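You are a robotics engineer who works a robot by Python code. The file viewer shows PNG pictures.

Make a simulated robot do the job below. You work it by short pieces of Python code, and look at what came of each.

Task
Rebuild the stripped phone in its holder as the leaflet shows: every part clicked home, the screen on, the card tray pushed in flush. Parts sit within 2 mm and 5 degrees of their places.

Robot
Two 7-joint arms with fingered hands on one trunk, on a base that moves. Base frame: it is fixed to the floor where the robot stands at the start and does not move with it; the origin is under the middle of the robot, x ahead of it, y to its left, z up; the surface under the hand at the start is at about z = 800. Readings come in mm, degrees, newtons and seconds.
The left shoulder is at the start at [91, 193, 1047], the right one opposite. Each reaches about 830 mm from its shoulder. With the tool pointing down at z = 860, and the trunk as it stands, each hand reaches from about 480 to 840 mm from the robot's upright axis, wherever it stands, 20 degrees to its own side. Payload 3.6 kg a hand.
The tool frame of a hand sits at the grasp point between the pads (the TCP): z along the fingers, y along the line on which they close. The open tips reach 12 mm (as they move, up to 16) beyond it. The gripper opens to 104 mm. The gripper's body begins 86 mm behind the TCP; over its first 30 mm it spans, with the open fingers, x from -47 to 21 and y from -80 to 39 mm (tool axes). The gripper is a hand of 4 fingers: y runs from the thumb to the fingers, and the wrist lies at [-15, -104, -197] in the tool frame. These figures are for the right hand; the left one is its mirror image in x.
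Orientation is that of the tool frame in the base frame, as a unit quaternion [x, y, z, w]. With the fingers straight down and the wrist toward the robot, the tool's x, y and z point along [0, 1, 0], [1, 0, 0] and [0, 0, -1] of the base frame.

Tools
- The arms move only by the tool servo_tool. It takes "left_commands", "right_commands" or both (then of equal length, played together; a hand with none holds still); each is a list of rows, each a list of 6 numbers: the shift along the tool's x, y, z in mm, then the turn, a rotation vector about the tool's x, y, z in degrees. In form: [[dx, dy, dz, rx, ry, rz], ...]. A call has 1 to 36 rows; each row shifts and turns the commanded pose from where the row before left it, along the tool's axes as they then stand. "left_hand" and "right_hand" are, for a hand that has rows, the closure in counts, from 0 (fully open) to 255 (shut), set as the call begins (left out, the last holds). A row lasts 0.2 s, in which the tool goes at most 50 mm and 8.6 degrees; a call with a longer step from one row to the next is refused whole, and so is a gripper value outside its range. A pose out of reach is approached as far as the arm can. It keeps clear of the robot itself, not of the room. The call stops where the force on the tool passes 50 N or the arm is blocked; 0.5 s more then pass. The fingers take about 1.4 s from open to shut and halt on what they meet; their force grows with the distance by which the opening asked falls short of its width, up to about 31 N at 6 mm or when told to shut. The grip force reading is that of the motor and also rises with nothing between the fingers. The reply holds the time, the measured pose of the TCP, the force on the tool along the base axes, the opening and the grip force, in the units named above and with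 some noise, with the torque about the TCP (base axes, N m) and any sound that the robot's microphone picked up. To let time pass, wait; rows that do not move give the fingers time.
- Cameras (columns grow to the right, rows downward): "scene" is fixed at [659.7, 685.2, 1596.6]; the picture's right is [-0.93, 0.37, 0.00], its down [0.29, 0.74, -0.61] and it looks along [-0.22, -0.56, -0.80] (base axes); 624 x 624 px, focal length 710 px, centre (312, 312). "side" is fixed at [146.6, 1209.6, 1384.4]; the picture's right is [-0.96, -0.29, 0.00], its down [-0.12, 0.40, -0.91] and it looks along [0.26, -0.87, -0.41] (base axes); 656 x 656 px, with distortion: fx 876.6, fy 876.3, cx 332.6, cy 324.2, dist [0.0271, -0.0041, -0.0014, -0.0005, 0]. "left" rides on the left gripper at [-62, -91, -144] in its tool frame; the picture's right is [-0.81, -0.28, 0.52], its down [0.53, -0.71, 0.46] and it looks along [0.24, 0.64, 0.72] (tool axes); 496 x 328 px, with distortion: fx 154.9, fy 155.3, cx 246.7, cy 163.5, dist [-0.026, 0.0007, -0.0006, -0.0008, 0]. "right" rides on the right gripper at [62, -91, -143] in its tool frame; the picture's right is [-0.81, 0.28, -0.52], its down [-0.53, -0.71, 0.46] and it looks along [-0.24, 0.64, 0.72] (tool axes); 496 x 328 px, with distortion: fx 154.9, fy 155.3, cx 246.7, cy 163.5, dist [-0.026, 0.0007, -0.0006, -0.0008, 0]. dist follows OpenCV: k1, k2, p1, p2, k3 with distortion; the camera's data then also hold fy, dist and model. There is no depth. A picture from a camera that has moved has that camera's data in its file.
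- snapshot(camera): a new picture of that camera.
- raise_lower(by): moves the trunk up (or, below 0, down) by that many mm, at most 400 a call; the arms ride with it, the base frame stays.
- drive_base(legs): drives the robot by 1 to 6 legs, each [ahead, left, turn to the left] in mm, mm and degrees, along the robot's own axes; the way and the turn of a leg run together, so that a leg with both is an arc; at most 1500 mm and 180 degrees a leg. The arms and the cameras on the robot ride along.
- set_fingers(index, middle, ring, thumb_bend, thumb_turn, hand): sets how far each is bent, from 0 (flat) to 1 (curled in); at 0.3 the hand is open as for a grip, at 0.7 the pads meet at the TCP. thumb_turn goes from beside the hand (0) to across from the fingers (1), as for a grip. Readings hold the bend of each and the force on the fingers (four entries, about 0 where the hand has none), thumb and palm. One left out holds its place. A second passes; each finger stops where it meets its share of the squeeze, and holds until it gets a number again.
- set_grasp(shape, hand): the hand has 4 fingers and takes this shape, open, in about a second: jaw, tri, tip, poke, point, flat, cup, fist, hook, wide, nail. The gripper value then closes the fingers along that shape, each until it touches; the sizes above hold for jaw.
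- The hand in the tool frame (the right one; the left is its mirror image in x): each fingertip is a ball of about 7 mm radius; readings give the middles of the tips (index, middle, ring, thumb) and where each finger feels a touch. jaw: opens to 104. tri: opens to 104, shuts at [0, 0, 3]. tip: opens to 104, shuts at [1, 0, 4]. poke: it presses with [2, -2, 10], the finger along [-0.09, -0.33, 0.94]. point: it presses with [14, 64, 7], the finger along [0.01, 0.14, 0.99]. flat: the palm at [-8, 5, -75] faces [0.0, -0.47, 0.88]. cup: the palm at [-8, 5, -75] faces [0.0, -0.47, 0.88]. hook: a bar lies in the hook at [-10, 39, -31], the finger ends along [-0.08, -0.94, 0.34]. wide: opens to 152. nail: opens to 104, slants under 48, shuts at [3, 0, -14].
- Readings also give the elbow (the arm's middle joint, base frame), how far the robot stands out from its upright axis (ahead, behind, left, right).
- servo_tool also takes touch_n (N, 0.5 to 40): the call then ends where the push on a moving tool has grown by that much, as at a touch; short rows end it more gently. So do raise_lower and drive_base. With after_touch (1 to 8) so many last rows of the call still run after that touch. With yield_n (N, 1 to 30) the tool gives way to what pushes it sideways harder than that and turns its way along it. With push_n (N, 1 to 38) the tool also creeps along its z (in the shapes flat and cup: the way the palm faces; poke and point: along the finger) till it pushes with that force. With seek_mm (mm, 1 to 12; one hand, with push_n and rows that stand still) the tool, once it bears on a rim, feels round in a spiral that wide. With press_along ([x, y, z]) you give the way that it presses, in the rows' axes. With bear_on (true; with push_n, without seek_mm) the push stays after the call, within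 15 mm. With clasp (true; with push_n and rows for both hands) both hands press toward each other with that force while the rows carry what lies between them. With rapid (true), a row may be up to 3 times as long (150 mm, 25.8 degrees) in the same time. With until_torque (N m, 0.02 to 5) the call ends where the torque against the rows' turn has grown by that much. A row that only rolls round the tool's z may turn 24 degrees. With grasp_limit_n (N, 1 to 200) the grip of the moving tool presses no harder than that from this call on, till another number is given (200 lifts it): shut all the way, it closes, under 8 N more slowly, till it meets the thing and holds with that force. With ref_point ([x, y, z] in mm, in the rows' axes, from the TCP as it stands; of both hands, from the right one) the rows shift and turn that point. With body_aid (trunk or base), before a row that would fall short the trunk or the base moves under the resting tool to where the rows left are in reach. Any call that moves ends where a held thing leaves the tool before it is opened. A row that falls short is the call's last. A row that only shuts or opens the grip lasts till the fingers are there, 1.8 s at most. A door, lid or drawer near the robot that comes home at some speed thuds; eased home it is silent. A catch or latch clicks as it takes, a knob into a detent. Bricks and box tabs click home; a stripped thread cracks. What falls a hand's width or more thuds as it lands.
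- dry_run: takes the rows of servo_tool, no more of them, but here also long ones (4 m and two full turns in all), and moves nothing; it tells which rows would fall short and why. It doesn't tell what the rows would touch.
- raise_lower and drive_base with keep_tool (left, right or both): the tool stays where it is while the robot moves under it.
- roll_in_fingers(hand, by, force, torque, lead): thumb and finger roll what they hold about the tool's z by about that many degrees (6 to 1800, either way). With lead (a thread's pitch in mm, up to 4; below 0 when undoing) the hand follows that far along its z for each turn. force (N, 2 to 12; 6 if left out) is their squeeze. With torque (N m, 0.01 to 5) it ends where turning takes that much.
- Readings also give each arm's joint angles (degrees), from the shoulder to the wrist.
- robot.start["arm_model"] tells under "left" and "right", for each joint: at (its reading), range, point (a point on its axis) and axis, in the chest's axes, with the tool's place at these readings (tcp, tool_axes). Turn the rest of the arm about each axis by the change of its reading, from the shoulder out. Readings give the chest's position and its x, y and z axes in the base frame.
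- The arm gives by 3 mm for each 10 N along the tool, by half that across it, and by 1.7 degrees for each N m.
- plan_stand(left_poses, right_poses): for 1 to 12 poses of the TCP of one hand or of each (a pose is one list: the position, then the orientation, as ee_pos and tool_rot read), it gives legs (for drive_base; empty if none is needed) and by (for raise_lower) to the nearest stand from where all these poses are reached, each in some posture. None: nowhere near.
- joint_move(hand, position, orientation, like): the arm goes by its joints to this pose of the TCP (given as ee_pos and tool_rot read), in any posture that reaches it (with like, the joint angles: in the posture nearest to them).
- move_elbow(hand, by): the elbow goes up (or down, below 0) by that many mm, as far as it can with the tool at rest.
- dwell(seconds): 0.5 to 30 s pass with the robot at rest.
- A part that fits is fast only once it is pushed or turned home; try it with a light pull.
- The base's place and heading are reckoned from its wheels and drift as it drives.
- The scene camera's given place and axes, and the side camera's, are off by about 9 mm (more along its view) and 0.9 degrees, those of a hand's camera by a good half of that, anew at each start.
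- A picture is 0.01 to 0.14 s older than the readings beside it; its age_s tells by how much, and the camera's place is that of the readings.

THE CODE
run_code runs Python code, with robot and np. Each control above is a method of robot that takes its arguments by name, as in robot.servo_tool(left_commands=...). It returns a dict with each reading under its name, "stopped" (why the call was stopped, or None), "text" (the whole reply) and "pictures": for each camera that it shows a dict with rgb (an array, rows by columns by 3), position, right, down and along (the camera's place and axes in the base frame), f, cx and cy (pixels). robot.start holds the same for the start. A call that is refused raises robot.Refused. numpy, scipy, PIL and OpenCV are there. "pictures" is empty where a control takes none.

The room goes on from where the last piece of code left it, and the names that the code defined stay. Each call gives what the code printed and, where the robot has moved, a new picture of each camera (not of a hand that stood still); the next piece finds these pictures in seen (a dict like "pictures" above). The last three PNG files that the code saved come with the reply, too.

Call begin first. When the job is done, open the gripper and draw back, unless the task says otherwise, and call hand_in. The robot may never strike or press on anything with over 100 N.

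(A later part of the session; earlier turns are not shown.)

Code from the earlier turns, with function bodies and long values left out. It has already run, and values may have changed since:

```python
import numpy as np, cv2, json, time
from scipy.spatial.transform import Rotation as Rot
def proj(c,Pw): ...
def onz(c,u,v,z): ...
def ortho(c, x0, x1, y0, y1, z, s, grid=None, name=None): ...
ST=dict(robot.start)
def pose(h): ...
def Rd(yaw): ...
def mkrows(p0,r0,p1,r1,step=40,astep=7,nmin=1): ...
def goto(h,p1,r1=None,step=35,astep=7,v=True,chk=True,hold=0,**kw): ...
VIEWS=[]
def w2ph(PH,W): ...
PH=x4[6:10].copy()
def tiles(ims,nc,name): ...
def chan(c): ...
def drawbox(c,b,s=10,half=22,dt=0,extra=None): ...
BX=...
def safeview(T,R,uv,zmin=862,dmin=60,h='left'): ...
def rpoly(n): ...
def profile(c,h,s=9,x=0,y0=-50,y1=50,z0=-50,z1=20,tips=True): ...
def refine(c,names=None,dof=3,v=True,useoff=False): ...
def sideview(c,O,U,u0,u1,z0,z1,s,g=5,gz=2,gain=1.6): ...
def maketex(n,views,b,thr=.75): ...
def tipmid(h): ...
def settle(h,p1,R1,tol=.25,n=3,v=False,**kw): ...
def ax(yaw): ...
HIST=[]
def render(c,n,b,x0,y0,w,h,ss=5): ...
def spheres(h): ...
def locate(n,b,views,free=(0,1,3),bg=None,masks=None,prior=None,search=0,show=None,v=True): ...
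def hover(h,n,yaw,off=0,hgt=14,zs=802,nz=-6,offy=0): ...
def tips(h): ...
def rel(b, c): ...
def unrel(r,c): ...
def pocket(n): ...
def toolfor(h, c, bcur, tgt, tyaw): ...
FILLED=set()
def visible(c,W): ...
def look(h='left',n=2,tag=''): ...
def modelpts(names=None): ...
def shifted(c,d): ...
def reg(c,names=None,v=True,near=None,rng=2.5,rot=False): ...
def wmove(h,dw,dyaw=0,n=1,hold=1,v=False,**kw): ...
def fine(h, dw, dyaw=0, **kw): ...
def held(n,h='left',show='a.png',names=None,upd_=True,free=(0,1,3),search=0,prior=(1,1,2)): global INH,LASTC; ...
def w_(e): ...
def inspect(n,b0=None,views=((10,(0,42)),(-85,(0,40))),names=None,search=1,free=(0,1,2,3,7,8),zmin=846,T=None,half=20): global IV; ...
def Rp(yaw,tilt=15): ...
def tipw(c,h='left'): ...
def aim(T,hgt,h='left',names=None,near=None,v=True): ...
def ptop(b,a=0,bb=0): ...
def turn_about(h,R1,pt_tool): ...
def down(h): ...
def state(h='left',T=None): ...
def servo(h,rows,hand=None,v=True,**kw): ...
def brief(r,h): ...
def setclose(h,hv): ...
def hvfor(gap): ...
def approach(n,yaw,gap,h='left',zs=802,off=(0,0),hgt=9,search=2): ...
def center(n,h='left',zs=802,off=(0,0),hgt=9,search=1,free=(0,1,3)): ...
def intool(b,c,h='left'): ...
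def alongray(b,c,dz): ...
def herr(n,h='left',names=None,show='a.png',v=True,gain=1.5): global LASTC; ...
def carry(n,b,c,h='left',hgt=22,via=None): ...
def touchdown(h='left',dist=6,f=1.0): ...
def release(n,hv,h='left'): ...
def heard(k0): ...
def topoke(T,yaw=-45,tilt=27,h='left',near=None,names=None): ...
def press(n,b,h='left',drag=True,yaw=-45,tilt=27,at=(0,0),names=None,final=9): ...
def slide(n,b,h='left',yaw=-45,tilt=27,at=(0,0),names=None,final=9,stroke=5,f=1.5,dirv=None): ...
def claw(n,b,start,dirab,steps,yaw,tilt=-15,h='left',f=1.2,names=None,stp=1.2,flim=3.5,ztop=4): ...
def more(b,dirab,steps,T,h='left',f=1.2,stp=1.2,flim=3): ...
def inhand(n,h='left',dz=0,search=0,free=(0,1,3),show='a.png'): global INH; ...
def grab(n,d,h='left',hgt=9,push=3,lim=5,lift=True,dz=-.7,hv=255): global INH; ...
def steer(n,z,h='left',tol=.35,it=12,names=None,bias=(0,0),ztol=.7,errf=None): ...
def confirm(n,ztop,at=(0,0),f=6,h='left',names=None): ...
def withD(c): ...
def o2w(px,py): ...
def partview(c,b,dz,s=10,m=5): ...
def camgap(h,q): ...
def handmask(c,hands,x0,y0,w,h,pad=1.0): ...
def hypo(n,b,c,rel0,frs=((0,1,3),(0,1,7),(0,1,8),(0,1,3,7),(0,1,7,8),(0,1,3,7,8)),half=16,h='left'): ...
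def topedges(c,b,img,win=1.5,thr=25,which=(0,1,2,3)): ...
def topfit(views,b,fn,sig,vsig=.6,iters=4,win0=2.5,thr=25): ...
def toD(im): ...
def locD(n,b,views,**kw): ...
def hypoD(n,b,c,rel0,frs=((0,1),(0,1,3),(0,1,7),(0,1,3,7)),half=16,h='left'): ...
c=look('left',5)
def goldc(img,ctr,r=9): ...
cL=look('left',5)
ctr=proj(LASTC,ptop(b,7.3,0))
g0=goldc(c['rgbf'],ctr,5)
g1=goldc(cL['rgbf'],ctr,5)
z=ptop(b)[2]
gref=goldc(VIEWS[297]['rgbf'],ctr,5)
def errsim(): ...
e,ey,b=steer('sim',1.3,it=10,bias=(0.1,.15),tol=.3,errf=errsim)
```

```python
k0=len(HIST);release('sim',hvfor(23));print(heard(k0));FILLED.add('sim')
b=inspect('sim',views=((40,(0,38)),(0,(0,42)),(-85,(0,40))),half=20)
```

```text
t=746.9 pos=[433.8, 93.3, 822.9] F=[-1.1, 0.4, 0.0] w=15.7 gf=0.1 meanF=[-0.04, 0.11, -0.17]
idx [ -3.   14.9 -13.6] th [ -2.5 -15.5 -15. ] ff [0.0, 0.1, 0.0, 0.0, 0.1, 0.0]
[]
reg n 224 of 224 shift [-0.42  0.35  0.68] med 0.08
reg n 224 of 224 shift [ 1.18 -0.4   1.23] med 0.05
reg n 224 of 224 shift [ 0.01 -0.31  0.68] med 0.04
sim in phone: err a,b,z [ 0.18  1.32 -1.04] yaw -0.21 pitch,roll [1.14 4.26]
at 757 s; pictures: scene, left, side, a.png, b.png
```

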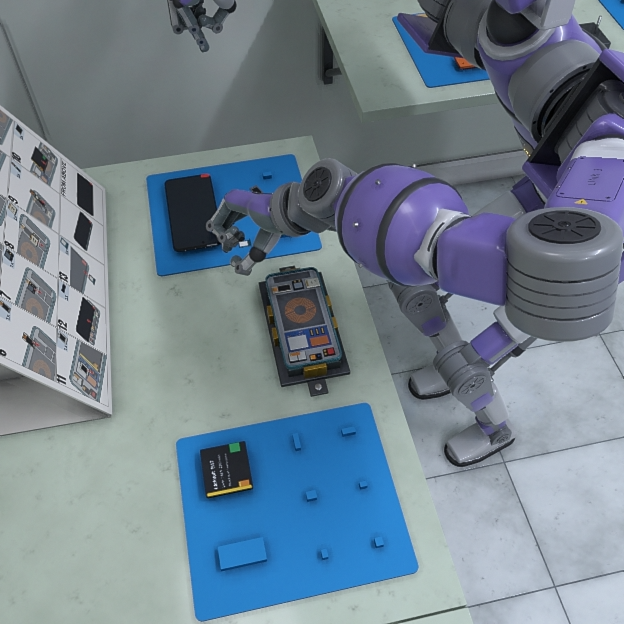

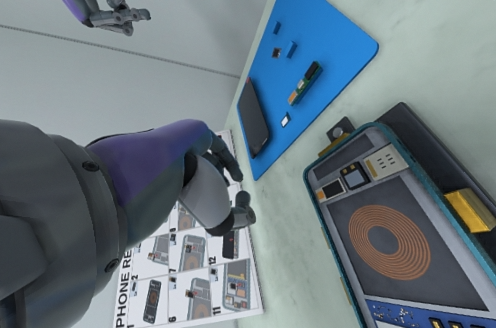

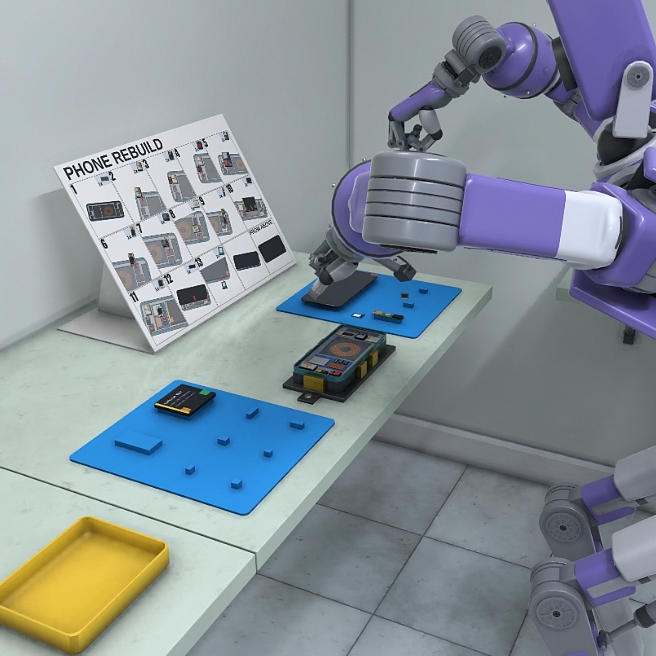

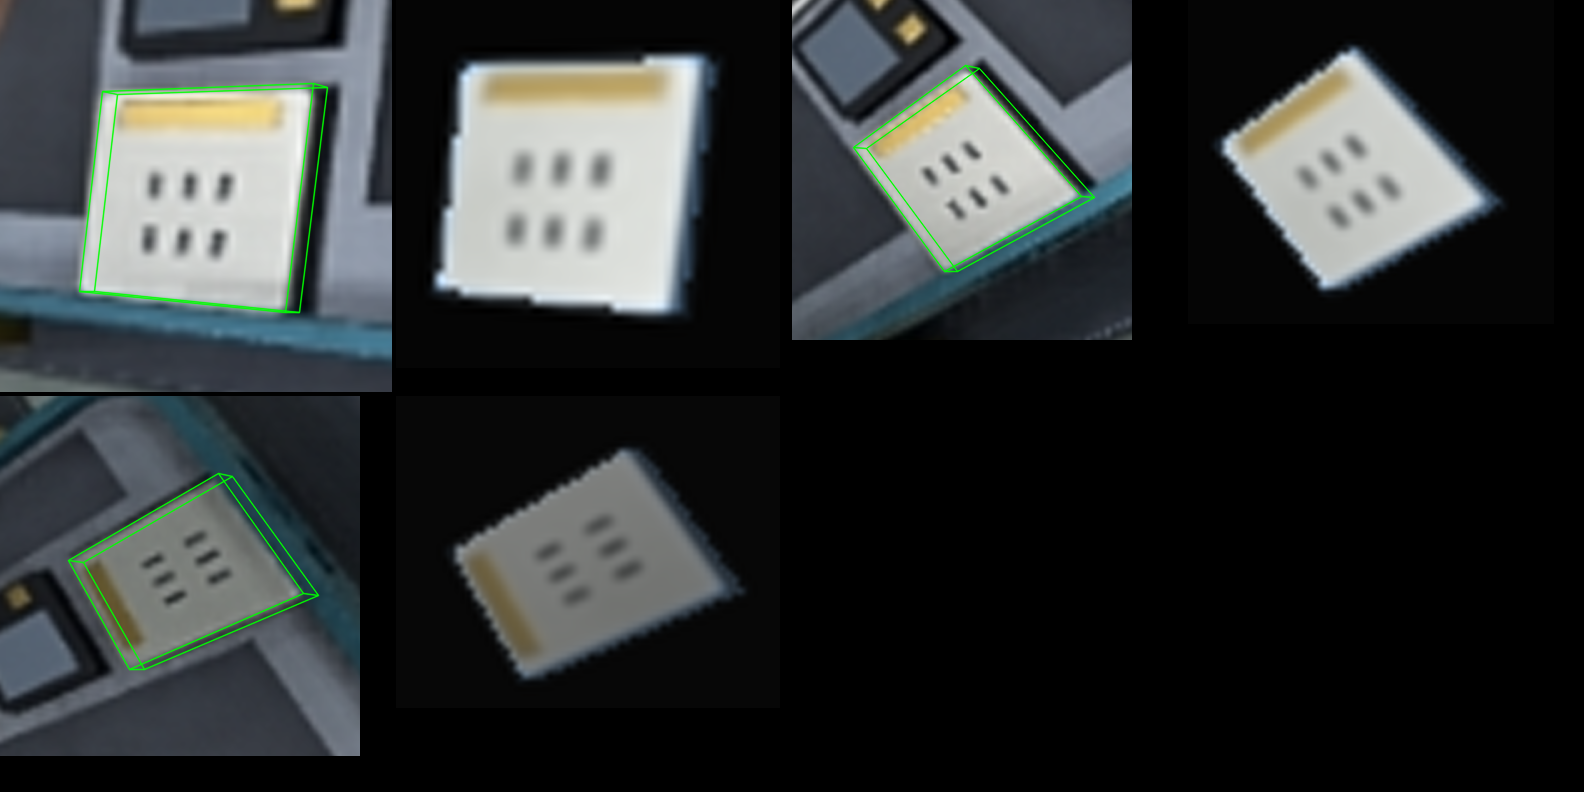

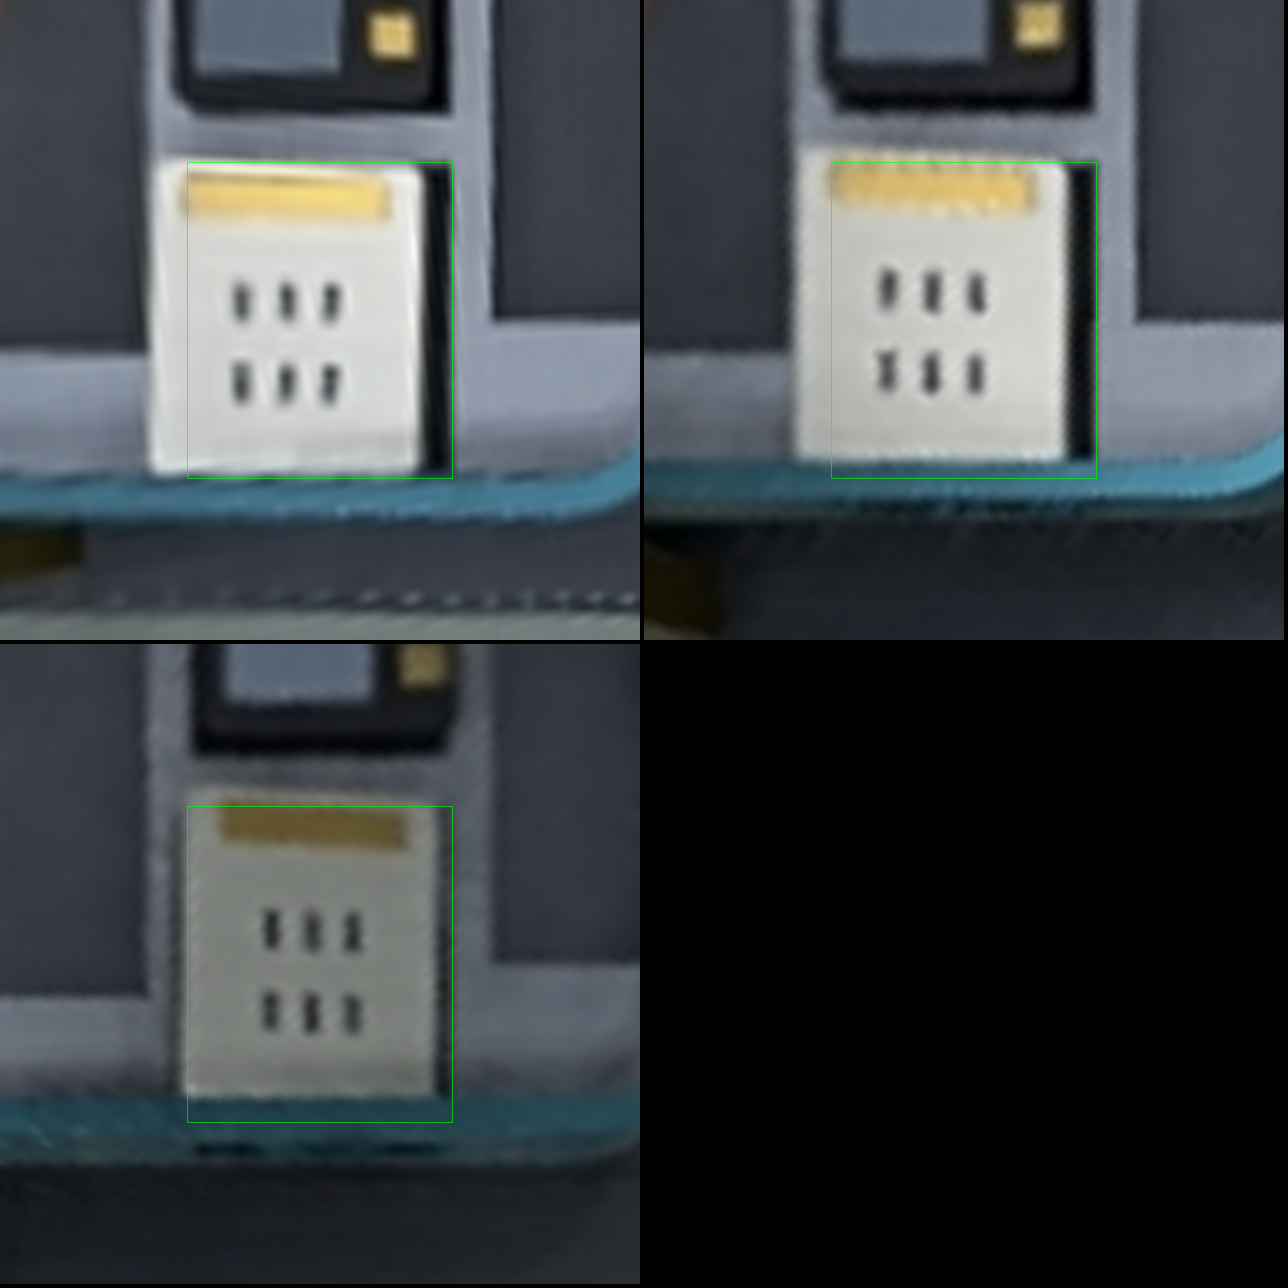

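```python
import linecache
bsim=b.copy()
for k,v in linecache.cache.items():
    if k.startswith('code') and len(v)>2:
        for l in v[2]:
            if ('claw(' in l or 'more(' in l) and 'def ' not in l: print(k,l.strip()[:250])
for i,x in enumerate(HIST):
    if x[3].get('push_n')==1.2: print(i,x[4]['time'],x[4]['left_ee_pos'],x[4].get('left_touch'),x[4]['left_fingertips'][0],x[4]['left_wrist_force'],x[4].get('heard'))
```

```text
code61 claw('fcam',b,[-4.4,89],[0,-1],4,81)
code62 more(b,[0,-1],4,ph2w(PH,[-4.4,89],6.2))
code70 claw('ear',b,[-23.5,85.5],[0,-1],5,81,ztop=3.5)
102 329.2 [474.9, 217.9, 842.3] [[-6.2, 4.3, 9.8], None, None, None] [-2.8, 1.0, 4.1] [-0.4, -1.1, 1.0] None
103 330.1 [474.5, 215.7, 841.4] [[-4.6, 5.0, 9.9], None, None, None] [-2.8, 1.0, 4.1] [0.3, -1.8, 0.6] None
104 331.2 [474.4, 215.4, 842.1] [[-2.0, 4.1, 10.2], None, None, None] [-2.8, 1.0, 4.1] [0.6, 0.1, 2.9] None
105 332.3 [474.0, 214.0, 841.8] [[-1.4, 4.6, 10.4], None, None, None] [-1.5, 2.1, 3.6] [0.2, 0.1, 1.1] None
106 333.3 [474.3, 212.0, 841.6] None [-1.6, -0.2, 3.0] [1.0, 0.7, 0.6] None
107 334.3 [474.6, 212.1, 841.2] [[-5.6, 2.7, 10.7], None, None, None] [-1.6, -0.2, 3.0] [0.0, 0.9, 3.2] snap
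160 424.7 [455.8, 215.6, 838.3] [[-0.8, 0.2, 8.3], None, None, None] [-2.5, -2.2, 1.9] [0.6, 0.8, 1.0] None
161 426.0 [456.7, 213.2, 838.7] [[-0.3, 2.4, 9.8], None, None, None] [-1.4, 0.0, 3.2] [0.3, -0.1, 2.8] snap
at 757 s; pictures: none, as the robot has not moved
```

```python
goto('left',[500,100,890],Rd(-30),v=False)
claw('sim',bsim,[-25,-30.0],[0,-1],5,81,ztop=2.7)
```

```text
tip [ 0.62 -0.33  3.39] F [ 0.13 -0.18 -0.6 ] 0.0 None
t=770.4 pos=[436.0, 104.0, 838.1] F=[0.2, 0.2, -0.2] w=0.0 gf=0.1
   tip [-0.09  1.26 -2.18] F [ 0.17  0.23 -0.2 ] 0.0 None
t=771.7 pos=[435.0, 102.9, 836.9] F=[0.8, -0.5, 1.0] w=0.0 gf=0.1 meanF=[0.19, 0.17, 0.44]
   tip [-0.37  0.48 -4.06] F [ 0.87 -0.37  1.  ] 0.0 None
t=773.0 pos=[435.9, 101.0, 837.3] F=[-0.4, -0.2, 1.5] w=0.0 gf=0.0 meanF=[-0.18, 0.92, 1.7] | left_touch: [[-0.8, 2.6, 9.5], None, None, None]
   tip [ 0.18 -1.13 -3.86] F [-0.36 -0.26  1.5 ] 0.9 [[-0.8, 2.6, 9.5], None, None, None]
t=774.1 pos=[434.6, 100.1, 837.9] F=[0.1, 0.6, 1.8] w=0.0 gf=0.0 meanF=[0.64, 1.16, 2.73] | left_touch: [[0.0, 2.6, 10.2], None, None, None]
   tip [ 0.18 -0.59 -3.46] F [0.   0.61 1.8 ] 4.0 [[0.0, 2.6, 10.2], None, None, None]
t=775.1 pos=[434.4, 99.7, 837.8] F=[0.6, 2.1, 0.0] w=0.0 gf=0.1 meanF=[1.63, 2.11, 1.42] | left_touch: [[-0.1, 3.0, 9.6], None, None, None]
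   tip [ 0.05 -0.89 -3.69] F [0.26 2.17 0.  ] 4.1 [[-0.1, 3.0, 9.6], None, None, None]
t=776.3 pos=[434.5, 99.3, 838.7] F=[2.0, 4.4, -0.2] w=0.0 gf=0.1 meanF=[1.88, 3.82, 0.68] | left_touch: [[-1.8, 3.6, 10.7], None, None, None]
   tip [ 0.03 -1.79 -3.34] F [ 1.29  4.66 -0.2 ] 5.1 [[-1.8, 3.6, 10.7], None, None, None]
side force
HEARD []
at 776 s; pictures: scene, left, side, c.png
```

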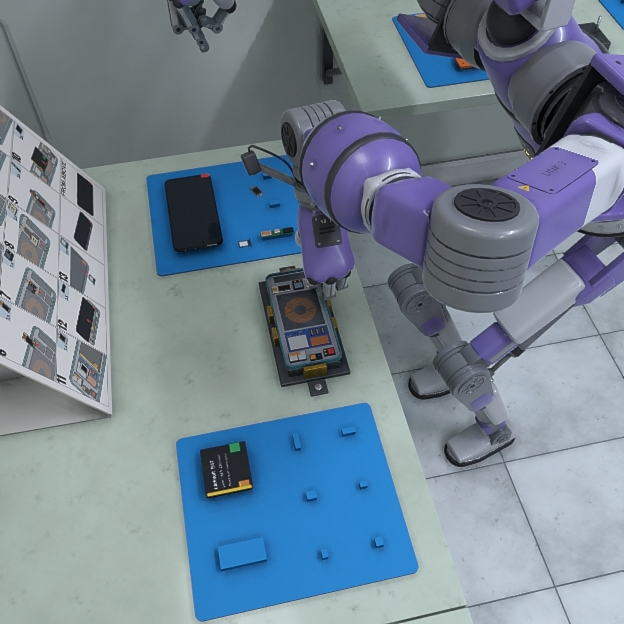

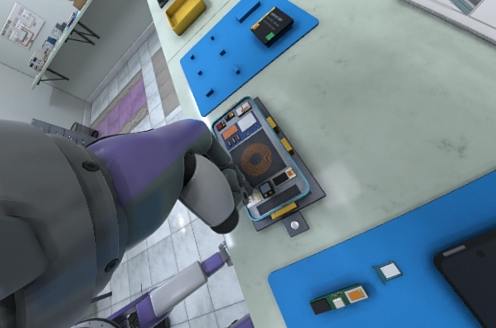

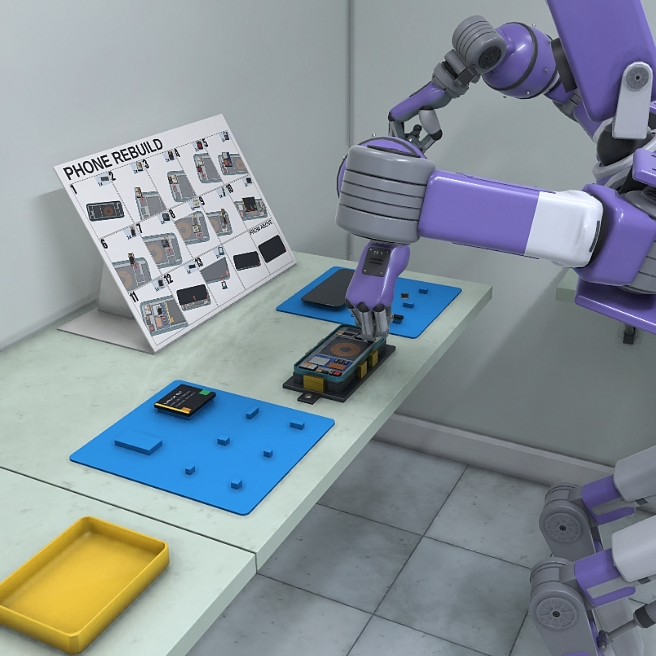

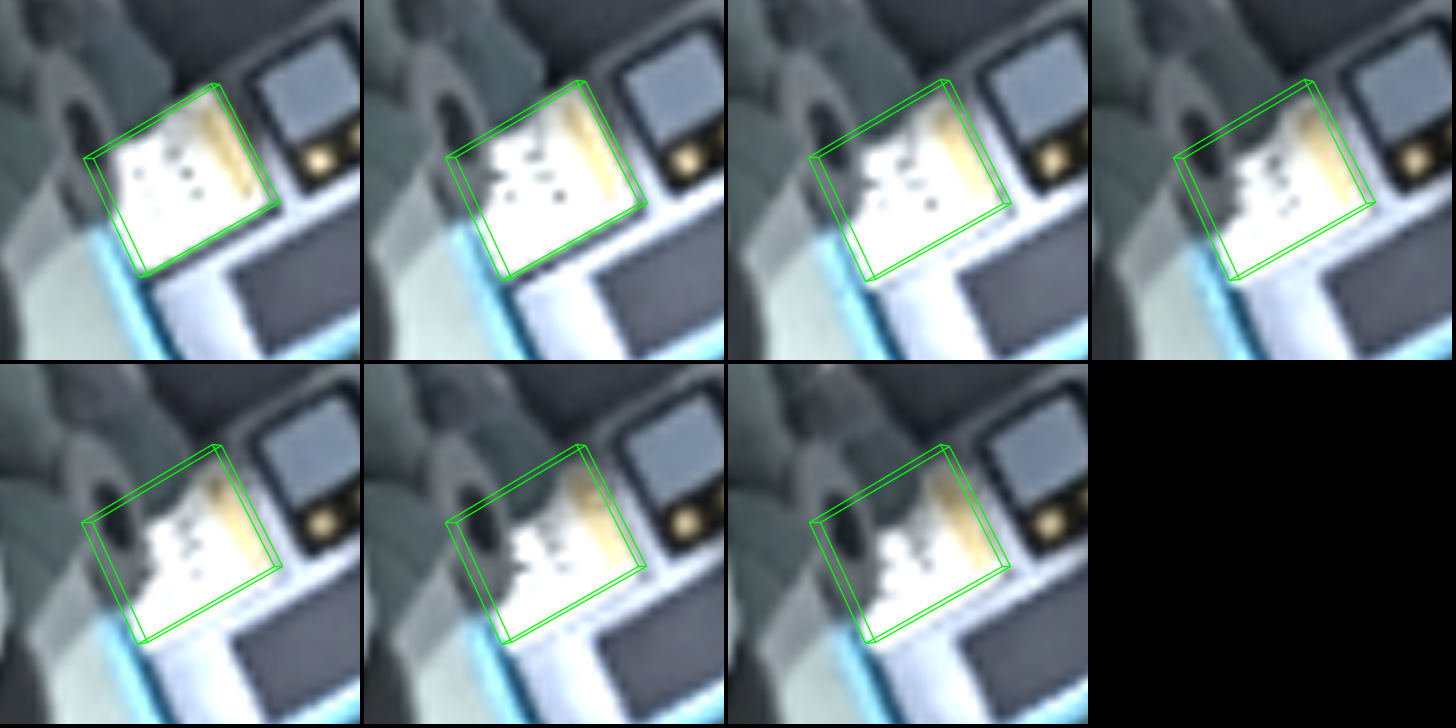

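```python
wmove('left',w_([0,3,1.5]),n=2,hold=0)
confirm('sim',1.8,at=(0,-1),f=6)
b=inspect('sim',views=((40,(0,38)),(0,(0,42)),(-85,(0,40))),half=20);bsim=b.copy()
```

```text
t=780.8 pos=[432.0, 89.9, 840.3] F=[0.7, 0.3, 0.7] w=0.0 gf=0.0 STOP: stopped in row 6 (left hand): the force on the tool changed by as much as was asked; the commanded pose now li | left_touch: [[-5.4, 2.9, 11.1], None, None, None] | heard: snap
t=782.4 pos=[432.2, 90.6, 839.2] F=[0.2, 2.2, 6.2] w=0.0 gf=0.1 meanF=[0.26, 0.96, 5.2] | left_touch: [[-4.9, 2.2, 10.8], None, None, None]
   tip [-26.11 -43.87   3.52] F [-0.15  2.2   6.2 ] 5.9 [[-4.9, 2.2, 10.8], None, None, None]
[(780.8, 'snap')]
reg n 224 of 224 shift [1.54 0.89 0.8 ] med 0.08
reg n 224 of 224 shift [1.   0.14 0.53] med 0.05
reg n 224 of 224 shift [ 0.4  -1.54  0.43] med 0.05
sim in phone: err a,b,z [ 0.3   0.06 -1.78] yaw -0.03 pitch,roll [0.53 0.07]
at 791 s; pictures: scene, left, side, a.png, b.png
```

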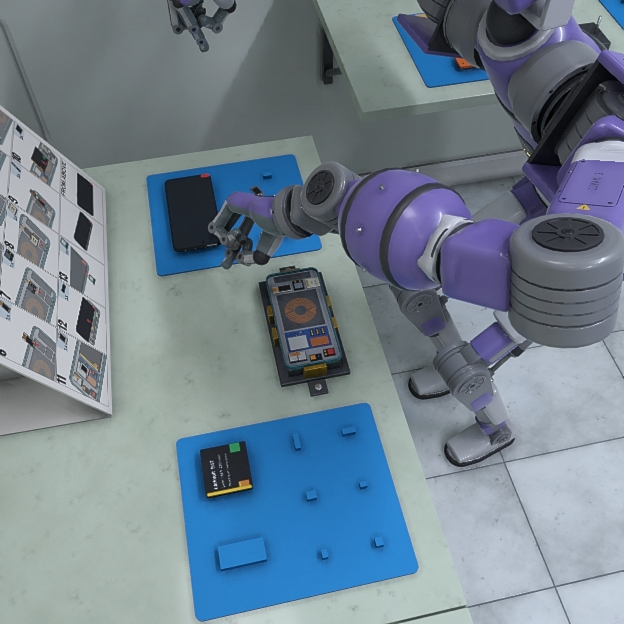

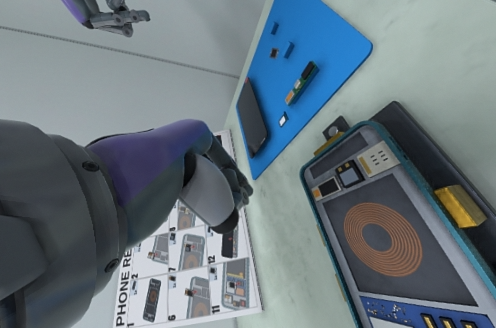

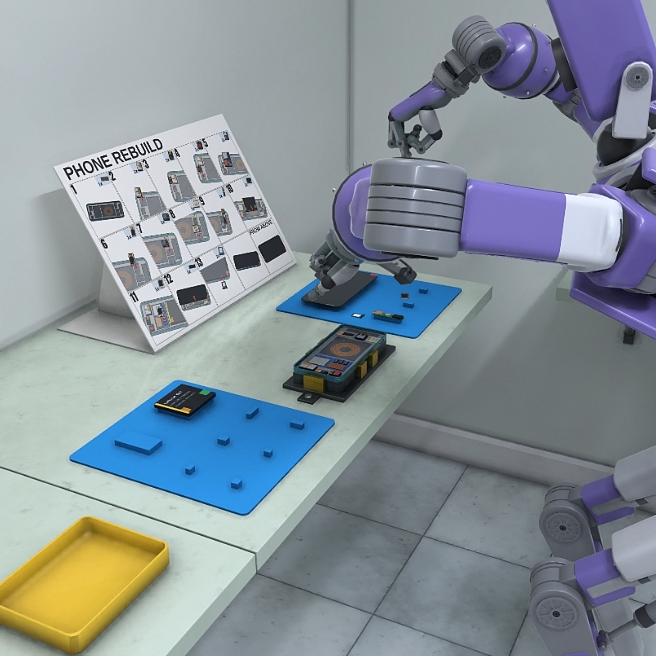

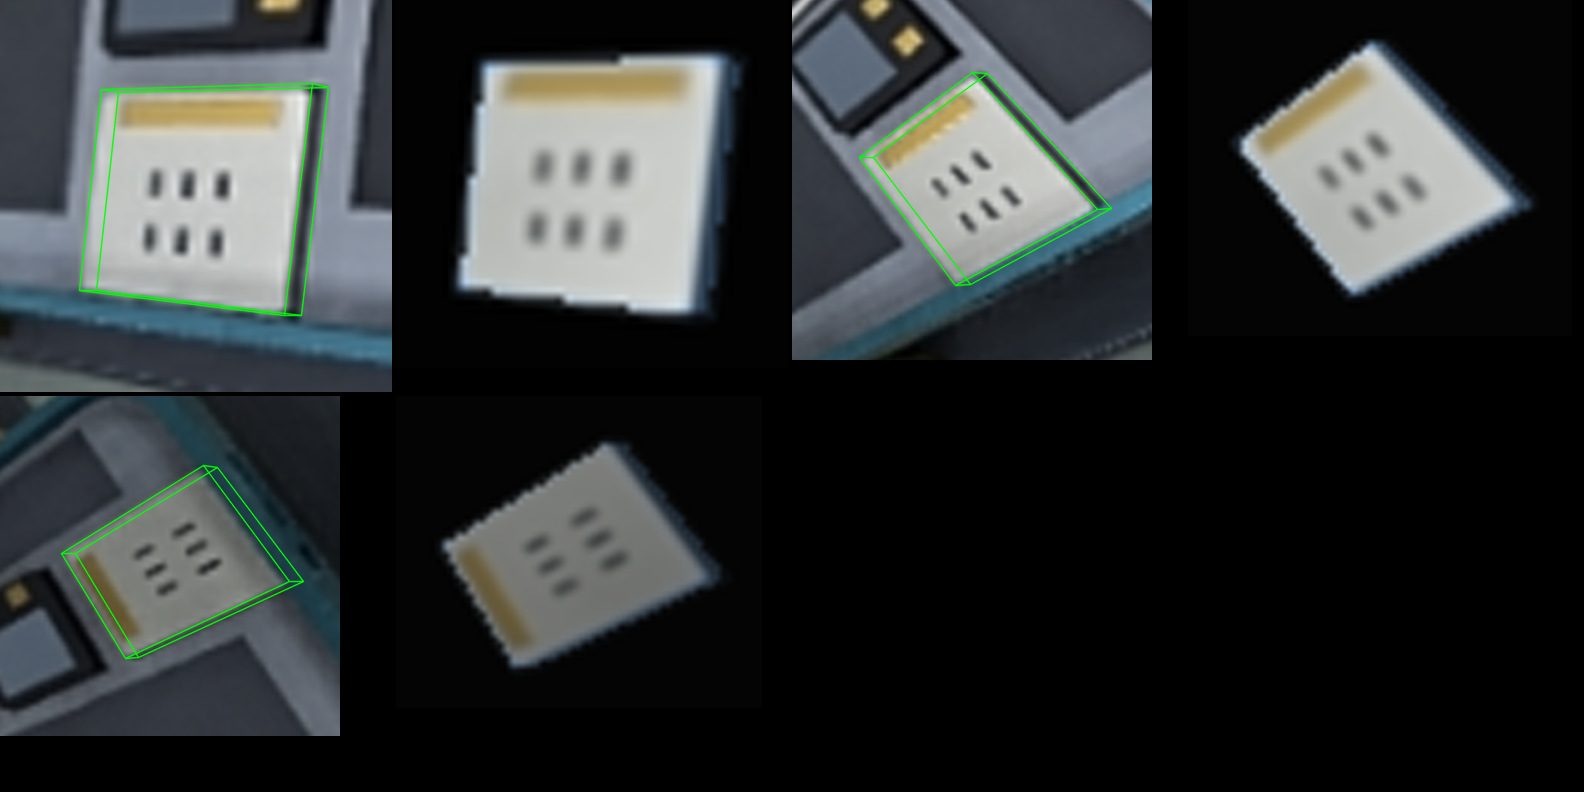

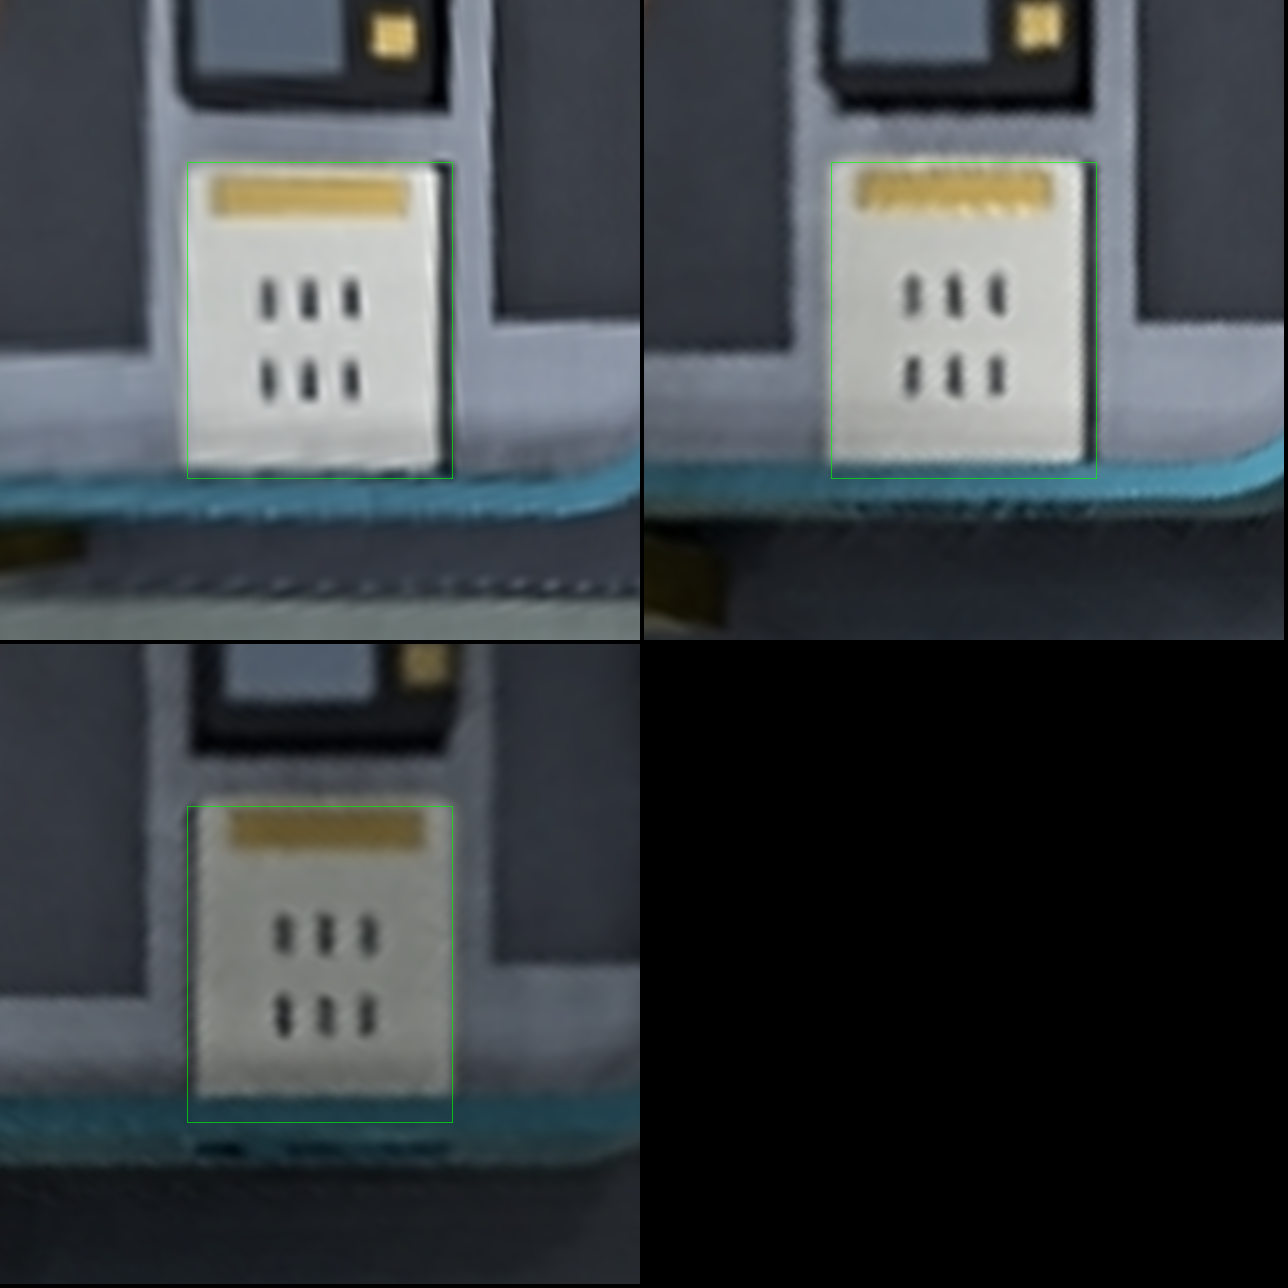

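```python
RPARK=np.array([430,-420,1010.])
goto('right',RPARK,Rd(0),v=False)
goto('left',[560,60,905],Rd(-70),v=False)
RV=[]
def survey(T,specs,zmin=846,h='left',n=3,out=None):
    out=[] if out is None else out
    for yaw,tilt,uv in specs:
        R=Rd(yaw)*Rot.from_euler('xy',tilt,degrees=True);p,d=safeview(np.array(T,float),R,uv,zmin,h=h)
        p0,r0=pose(h);rows=mkrows(p0,r0,p,R,35,7)
        o=robot.dry_run(**{h+'_commands':rows[:36]})
        if not o['text'].startswith('every'): print(yaw,'X',o['text'][:160]);continue
        goto(h,p,R,hold=2,v=False,chk=False);c=look(h,n=n);out.append(c);print(yaw,tilt,p.round(),(c['position']-T).round(),d,camgap(h,c['q'])[0].round(),c['q'].round())
    return out
survey([462,-42,806],[(-85,(0,42),(385,160)),(-40,(0,42),(385,160)),(5,(0,42),(385,160))],out=RV)
survey([442,-141,804],[(0,(0,42),(385,160)),(-40,(0,42),(385,160)),(-85,(0,42),(385,160))],out=RV)
tiles([c['rgb'] for c in RV],3,'a.png')
```

```text
-85 (0, 42) [563. -81. 871.] [-49.  41. 127.] 144 95.0 [ 143.   21. -112.  111.   44.  -40.   21.]
-40 (0, 42) [561.   2. 871.] [-64.  -6. 125.] 144 95.0 [ 142.   15. -110.  113.   45.  -82.   53.]
5 (0, 42) [501.  59. 871.] [-43. -48. 126.] 144 95.0 [ 144.    6. -113.  105.   70. -109.   85.]
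0 (0, 42) [489. -44. 872.] [-46. -47. 131.] 147 95.0 [ 138.   -9. -104.   91.   66. -114.   79.]
-40 (0, 42) [540. -97. 872.] [-65.  -4. 127.] 147 95.0 [130.   0. -97. 100.  40. -94.  46.]
-85 (0, 42) [ 542. -179.  872.] [-50.  42. 130.] 147 95.0 [128.   7. -97. 101.  42. -55.  14.]
at 806 s; pictures: scene, right, left, side, a.png
```

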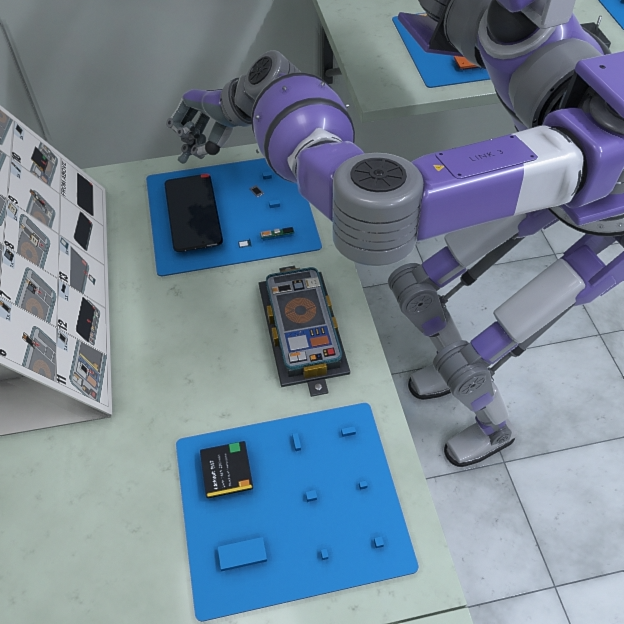

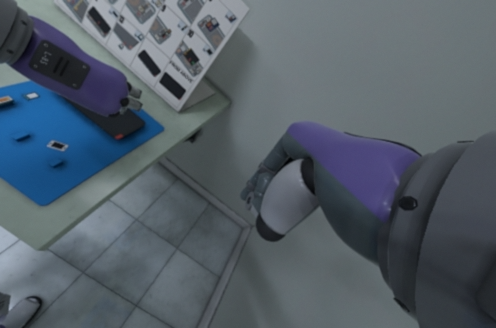

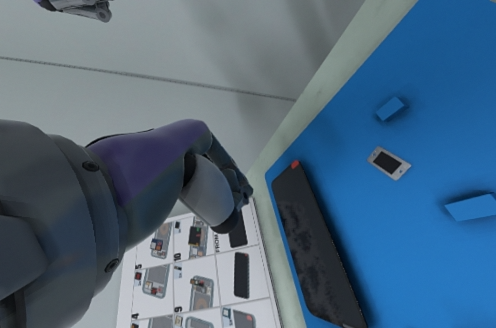

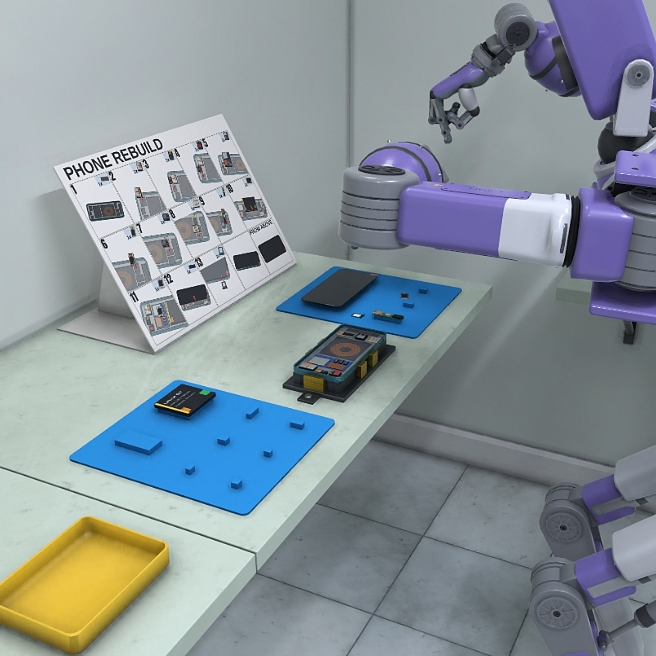

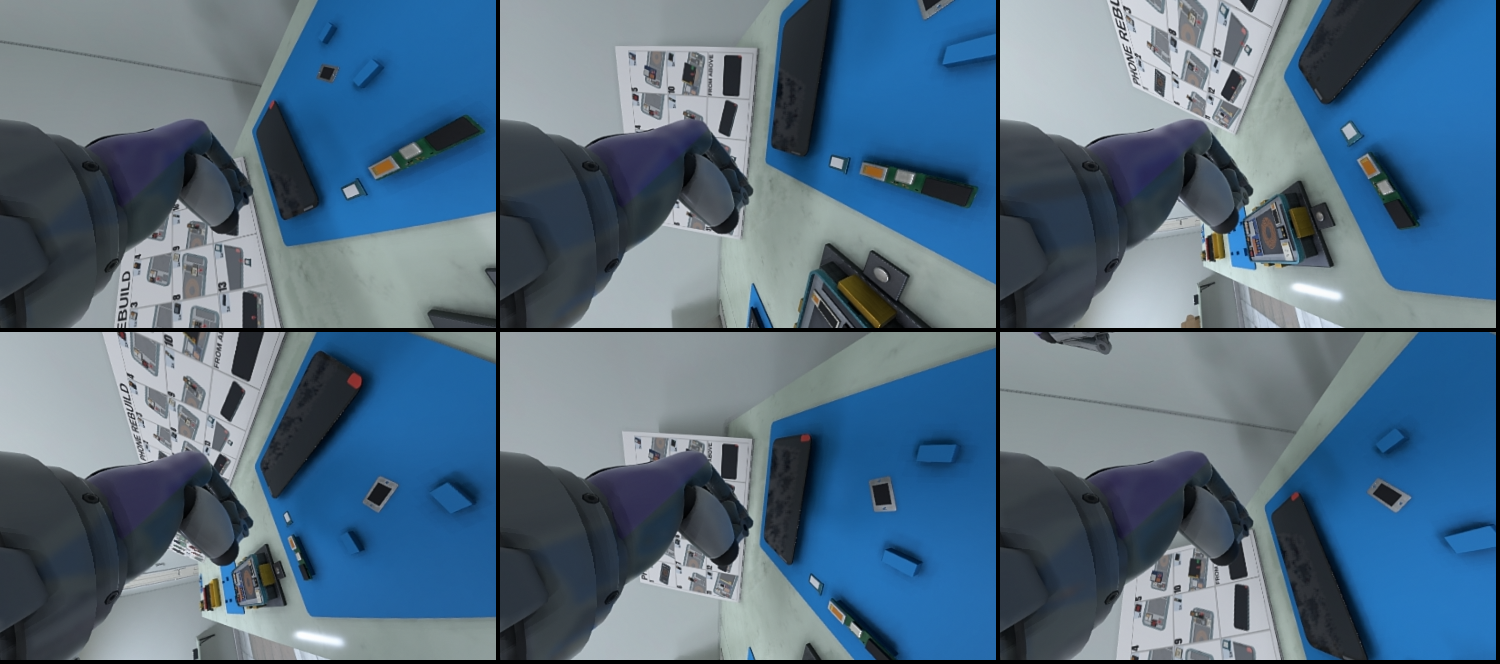

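```python
tiles([ortho(c,405,525,-75,-10,808,7,grid=10) for c in RV[:3]],3,'a.png')
tiles([ortho(c,400,480,-185,-95,803,7,grid=10) for c in RV[3:]],3,'b.png')
tiles([cv2.resize(c['rgb'][y0:y0+130,x0:x0+170],None,fx=4,fy=4,interpolation=cv2.INTER_CUBIC) for c,x0,y0 in zip(RV[:3],(325,315,300),(95,115,108))],3,'c.png')
```

```text
at 806 s; pictures: a.png, b.png
```

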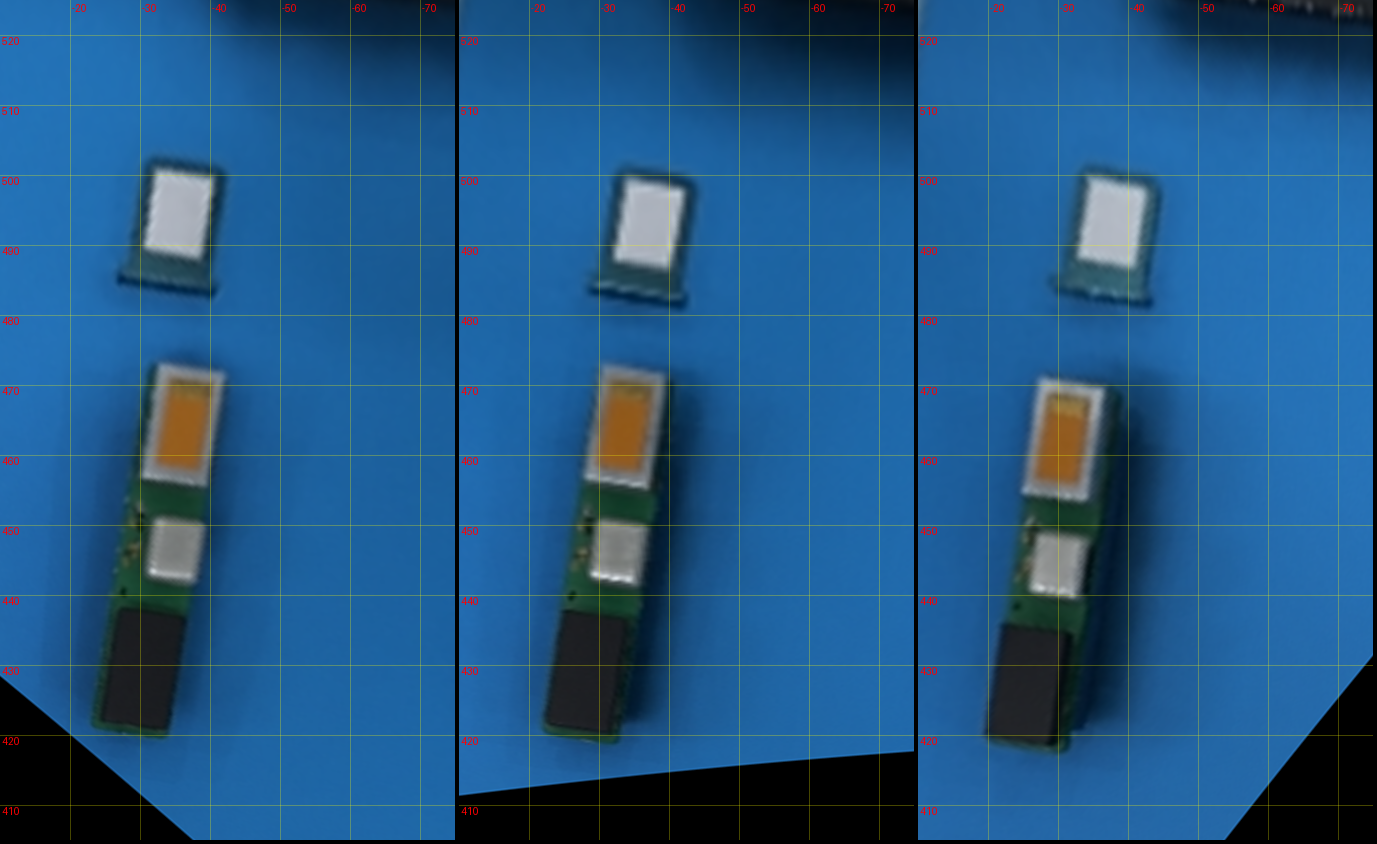

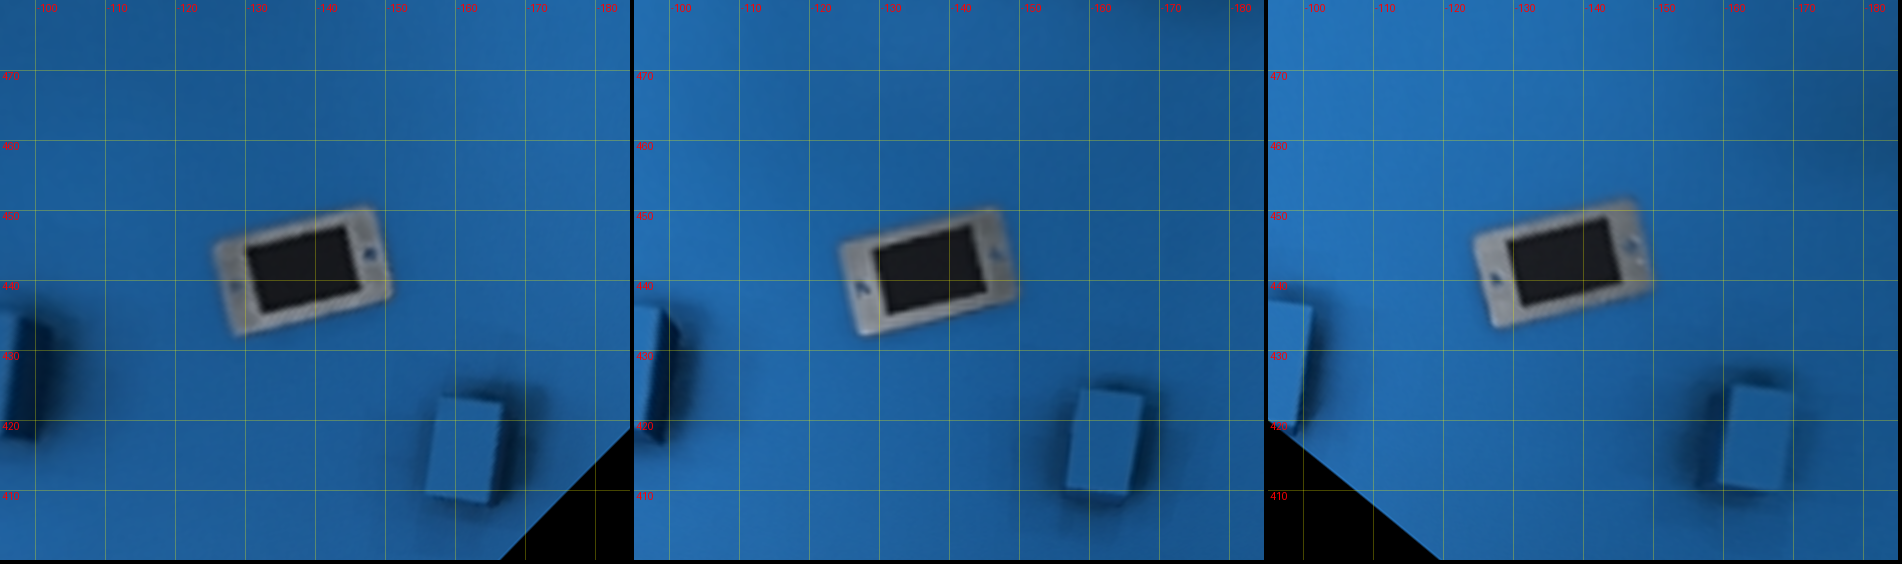

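```python
UV=[]
survey([450,-31,810],[(-95,(0,30),(385,160)),(-60,(0,45),(385,160)),(-20,(0,45),(385,160)),(-60,(0,60),(400,140)),(-100,(0,0),(330,170))],out=UV,zmin=848)
BX['usb']=np.array([447,-31,810,-9,51.3,10.5,3,0,0.])
tiles([drawbox(c,BX['usb'],4,60) for c in UV+RV[:3]],4,'a.png')
```

```text
-95 (0, 30) [553. -83. 870.] [-15.  52. 153.] 162 95.0 [ 134.   25. -100.  103.   79.  -39.  -19.]
-60 (0, 45) [558. -26. 875.] [-65.  16. 119.] 138 95.0 [ 132.   23. -101.  118.   34.  -74.   33.]
-20 (0, 45) [530.  42. 875.] [-58. -34. 115.] 138 95.0 [ 132.   14. -101.  113.   45. -108.   60.]
-60 (0, 60) [571. -28. 875.] [-60.   8.  81.] 102 95.0 [ 139.   15. -114.  118.   23.  -79.   42.]
-100 (0, 0) [543. -50. 861.] [ 48.  84. 193.] 216 86.0 [131.  20. -97.  77. 125. -61. -52.]
at 815 s; pictures: scene, left, side, a.png
```

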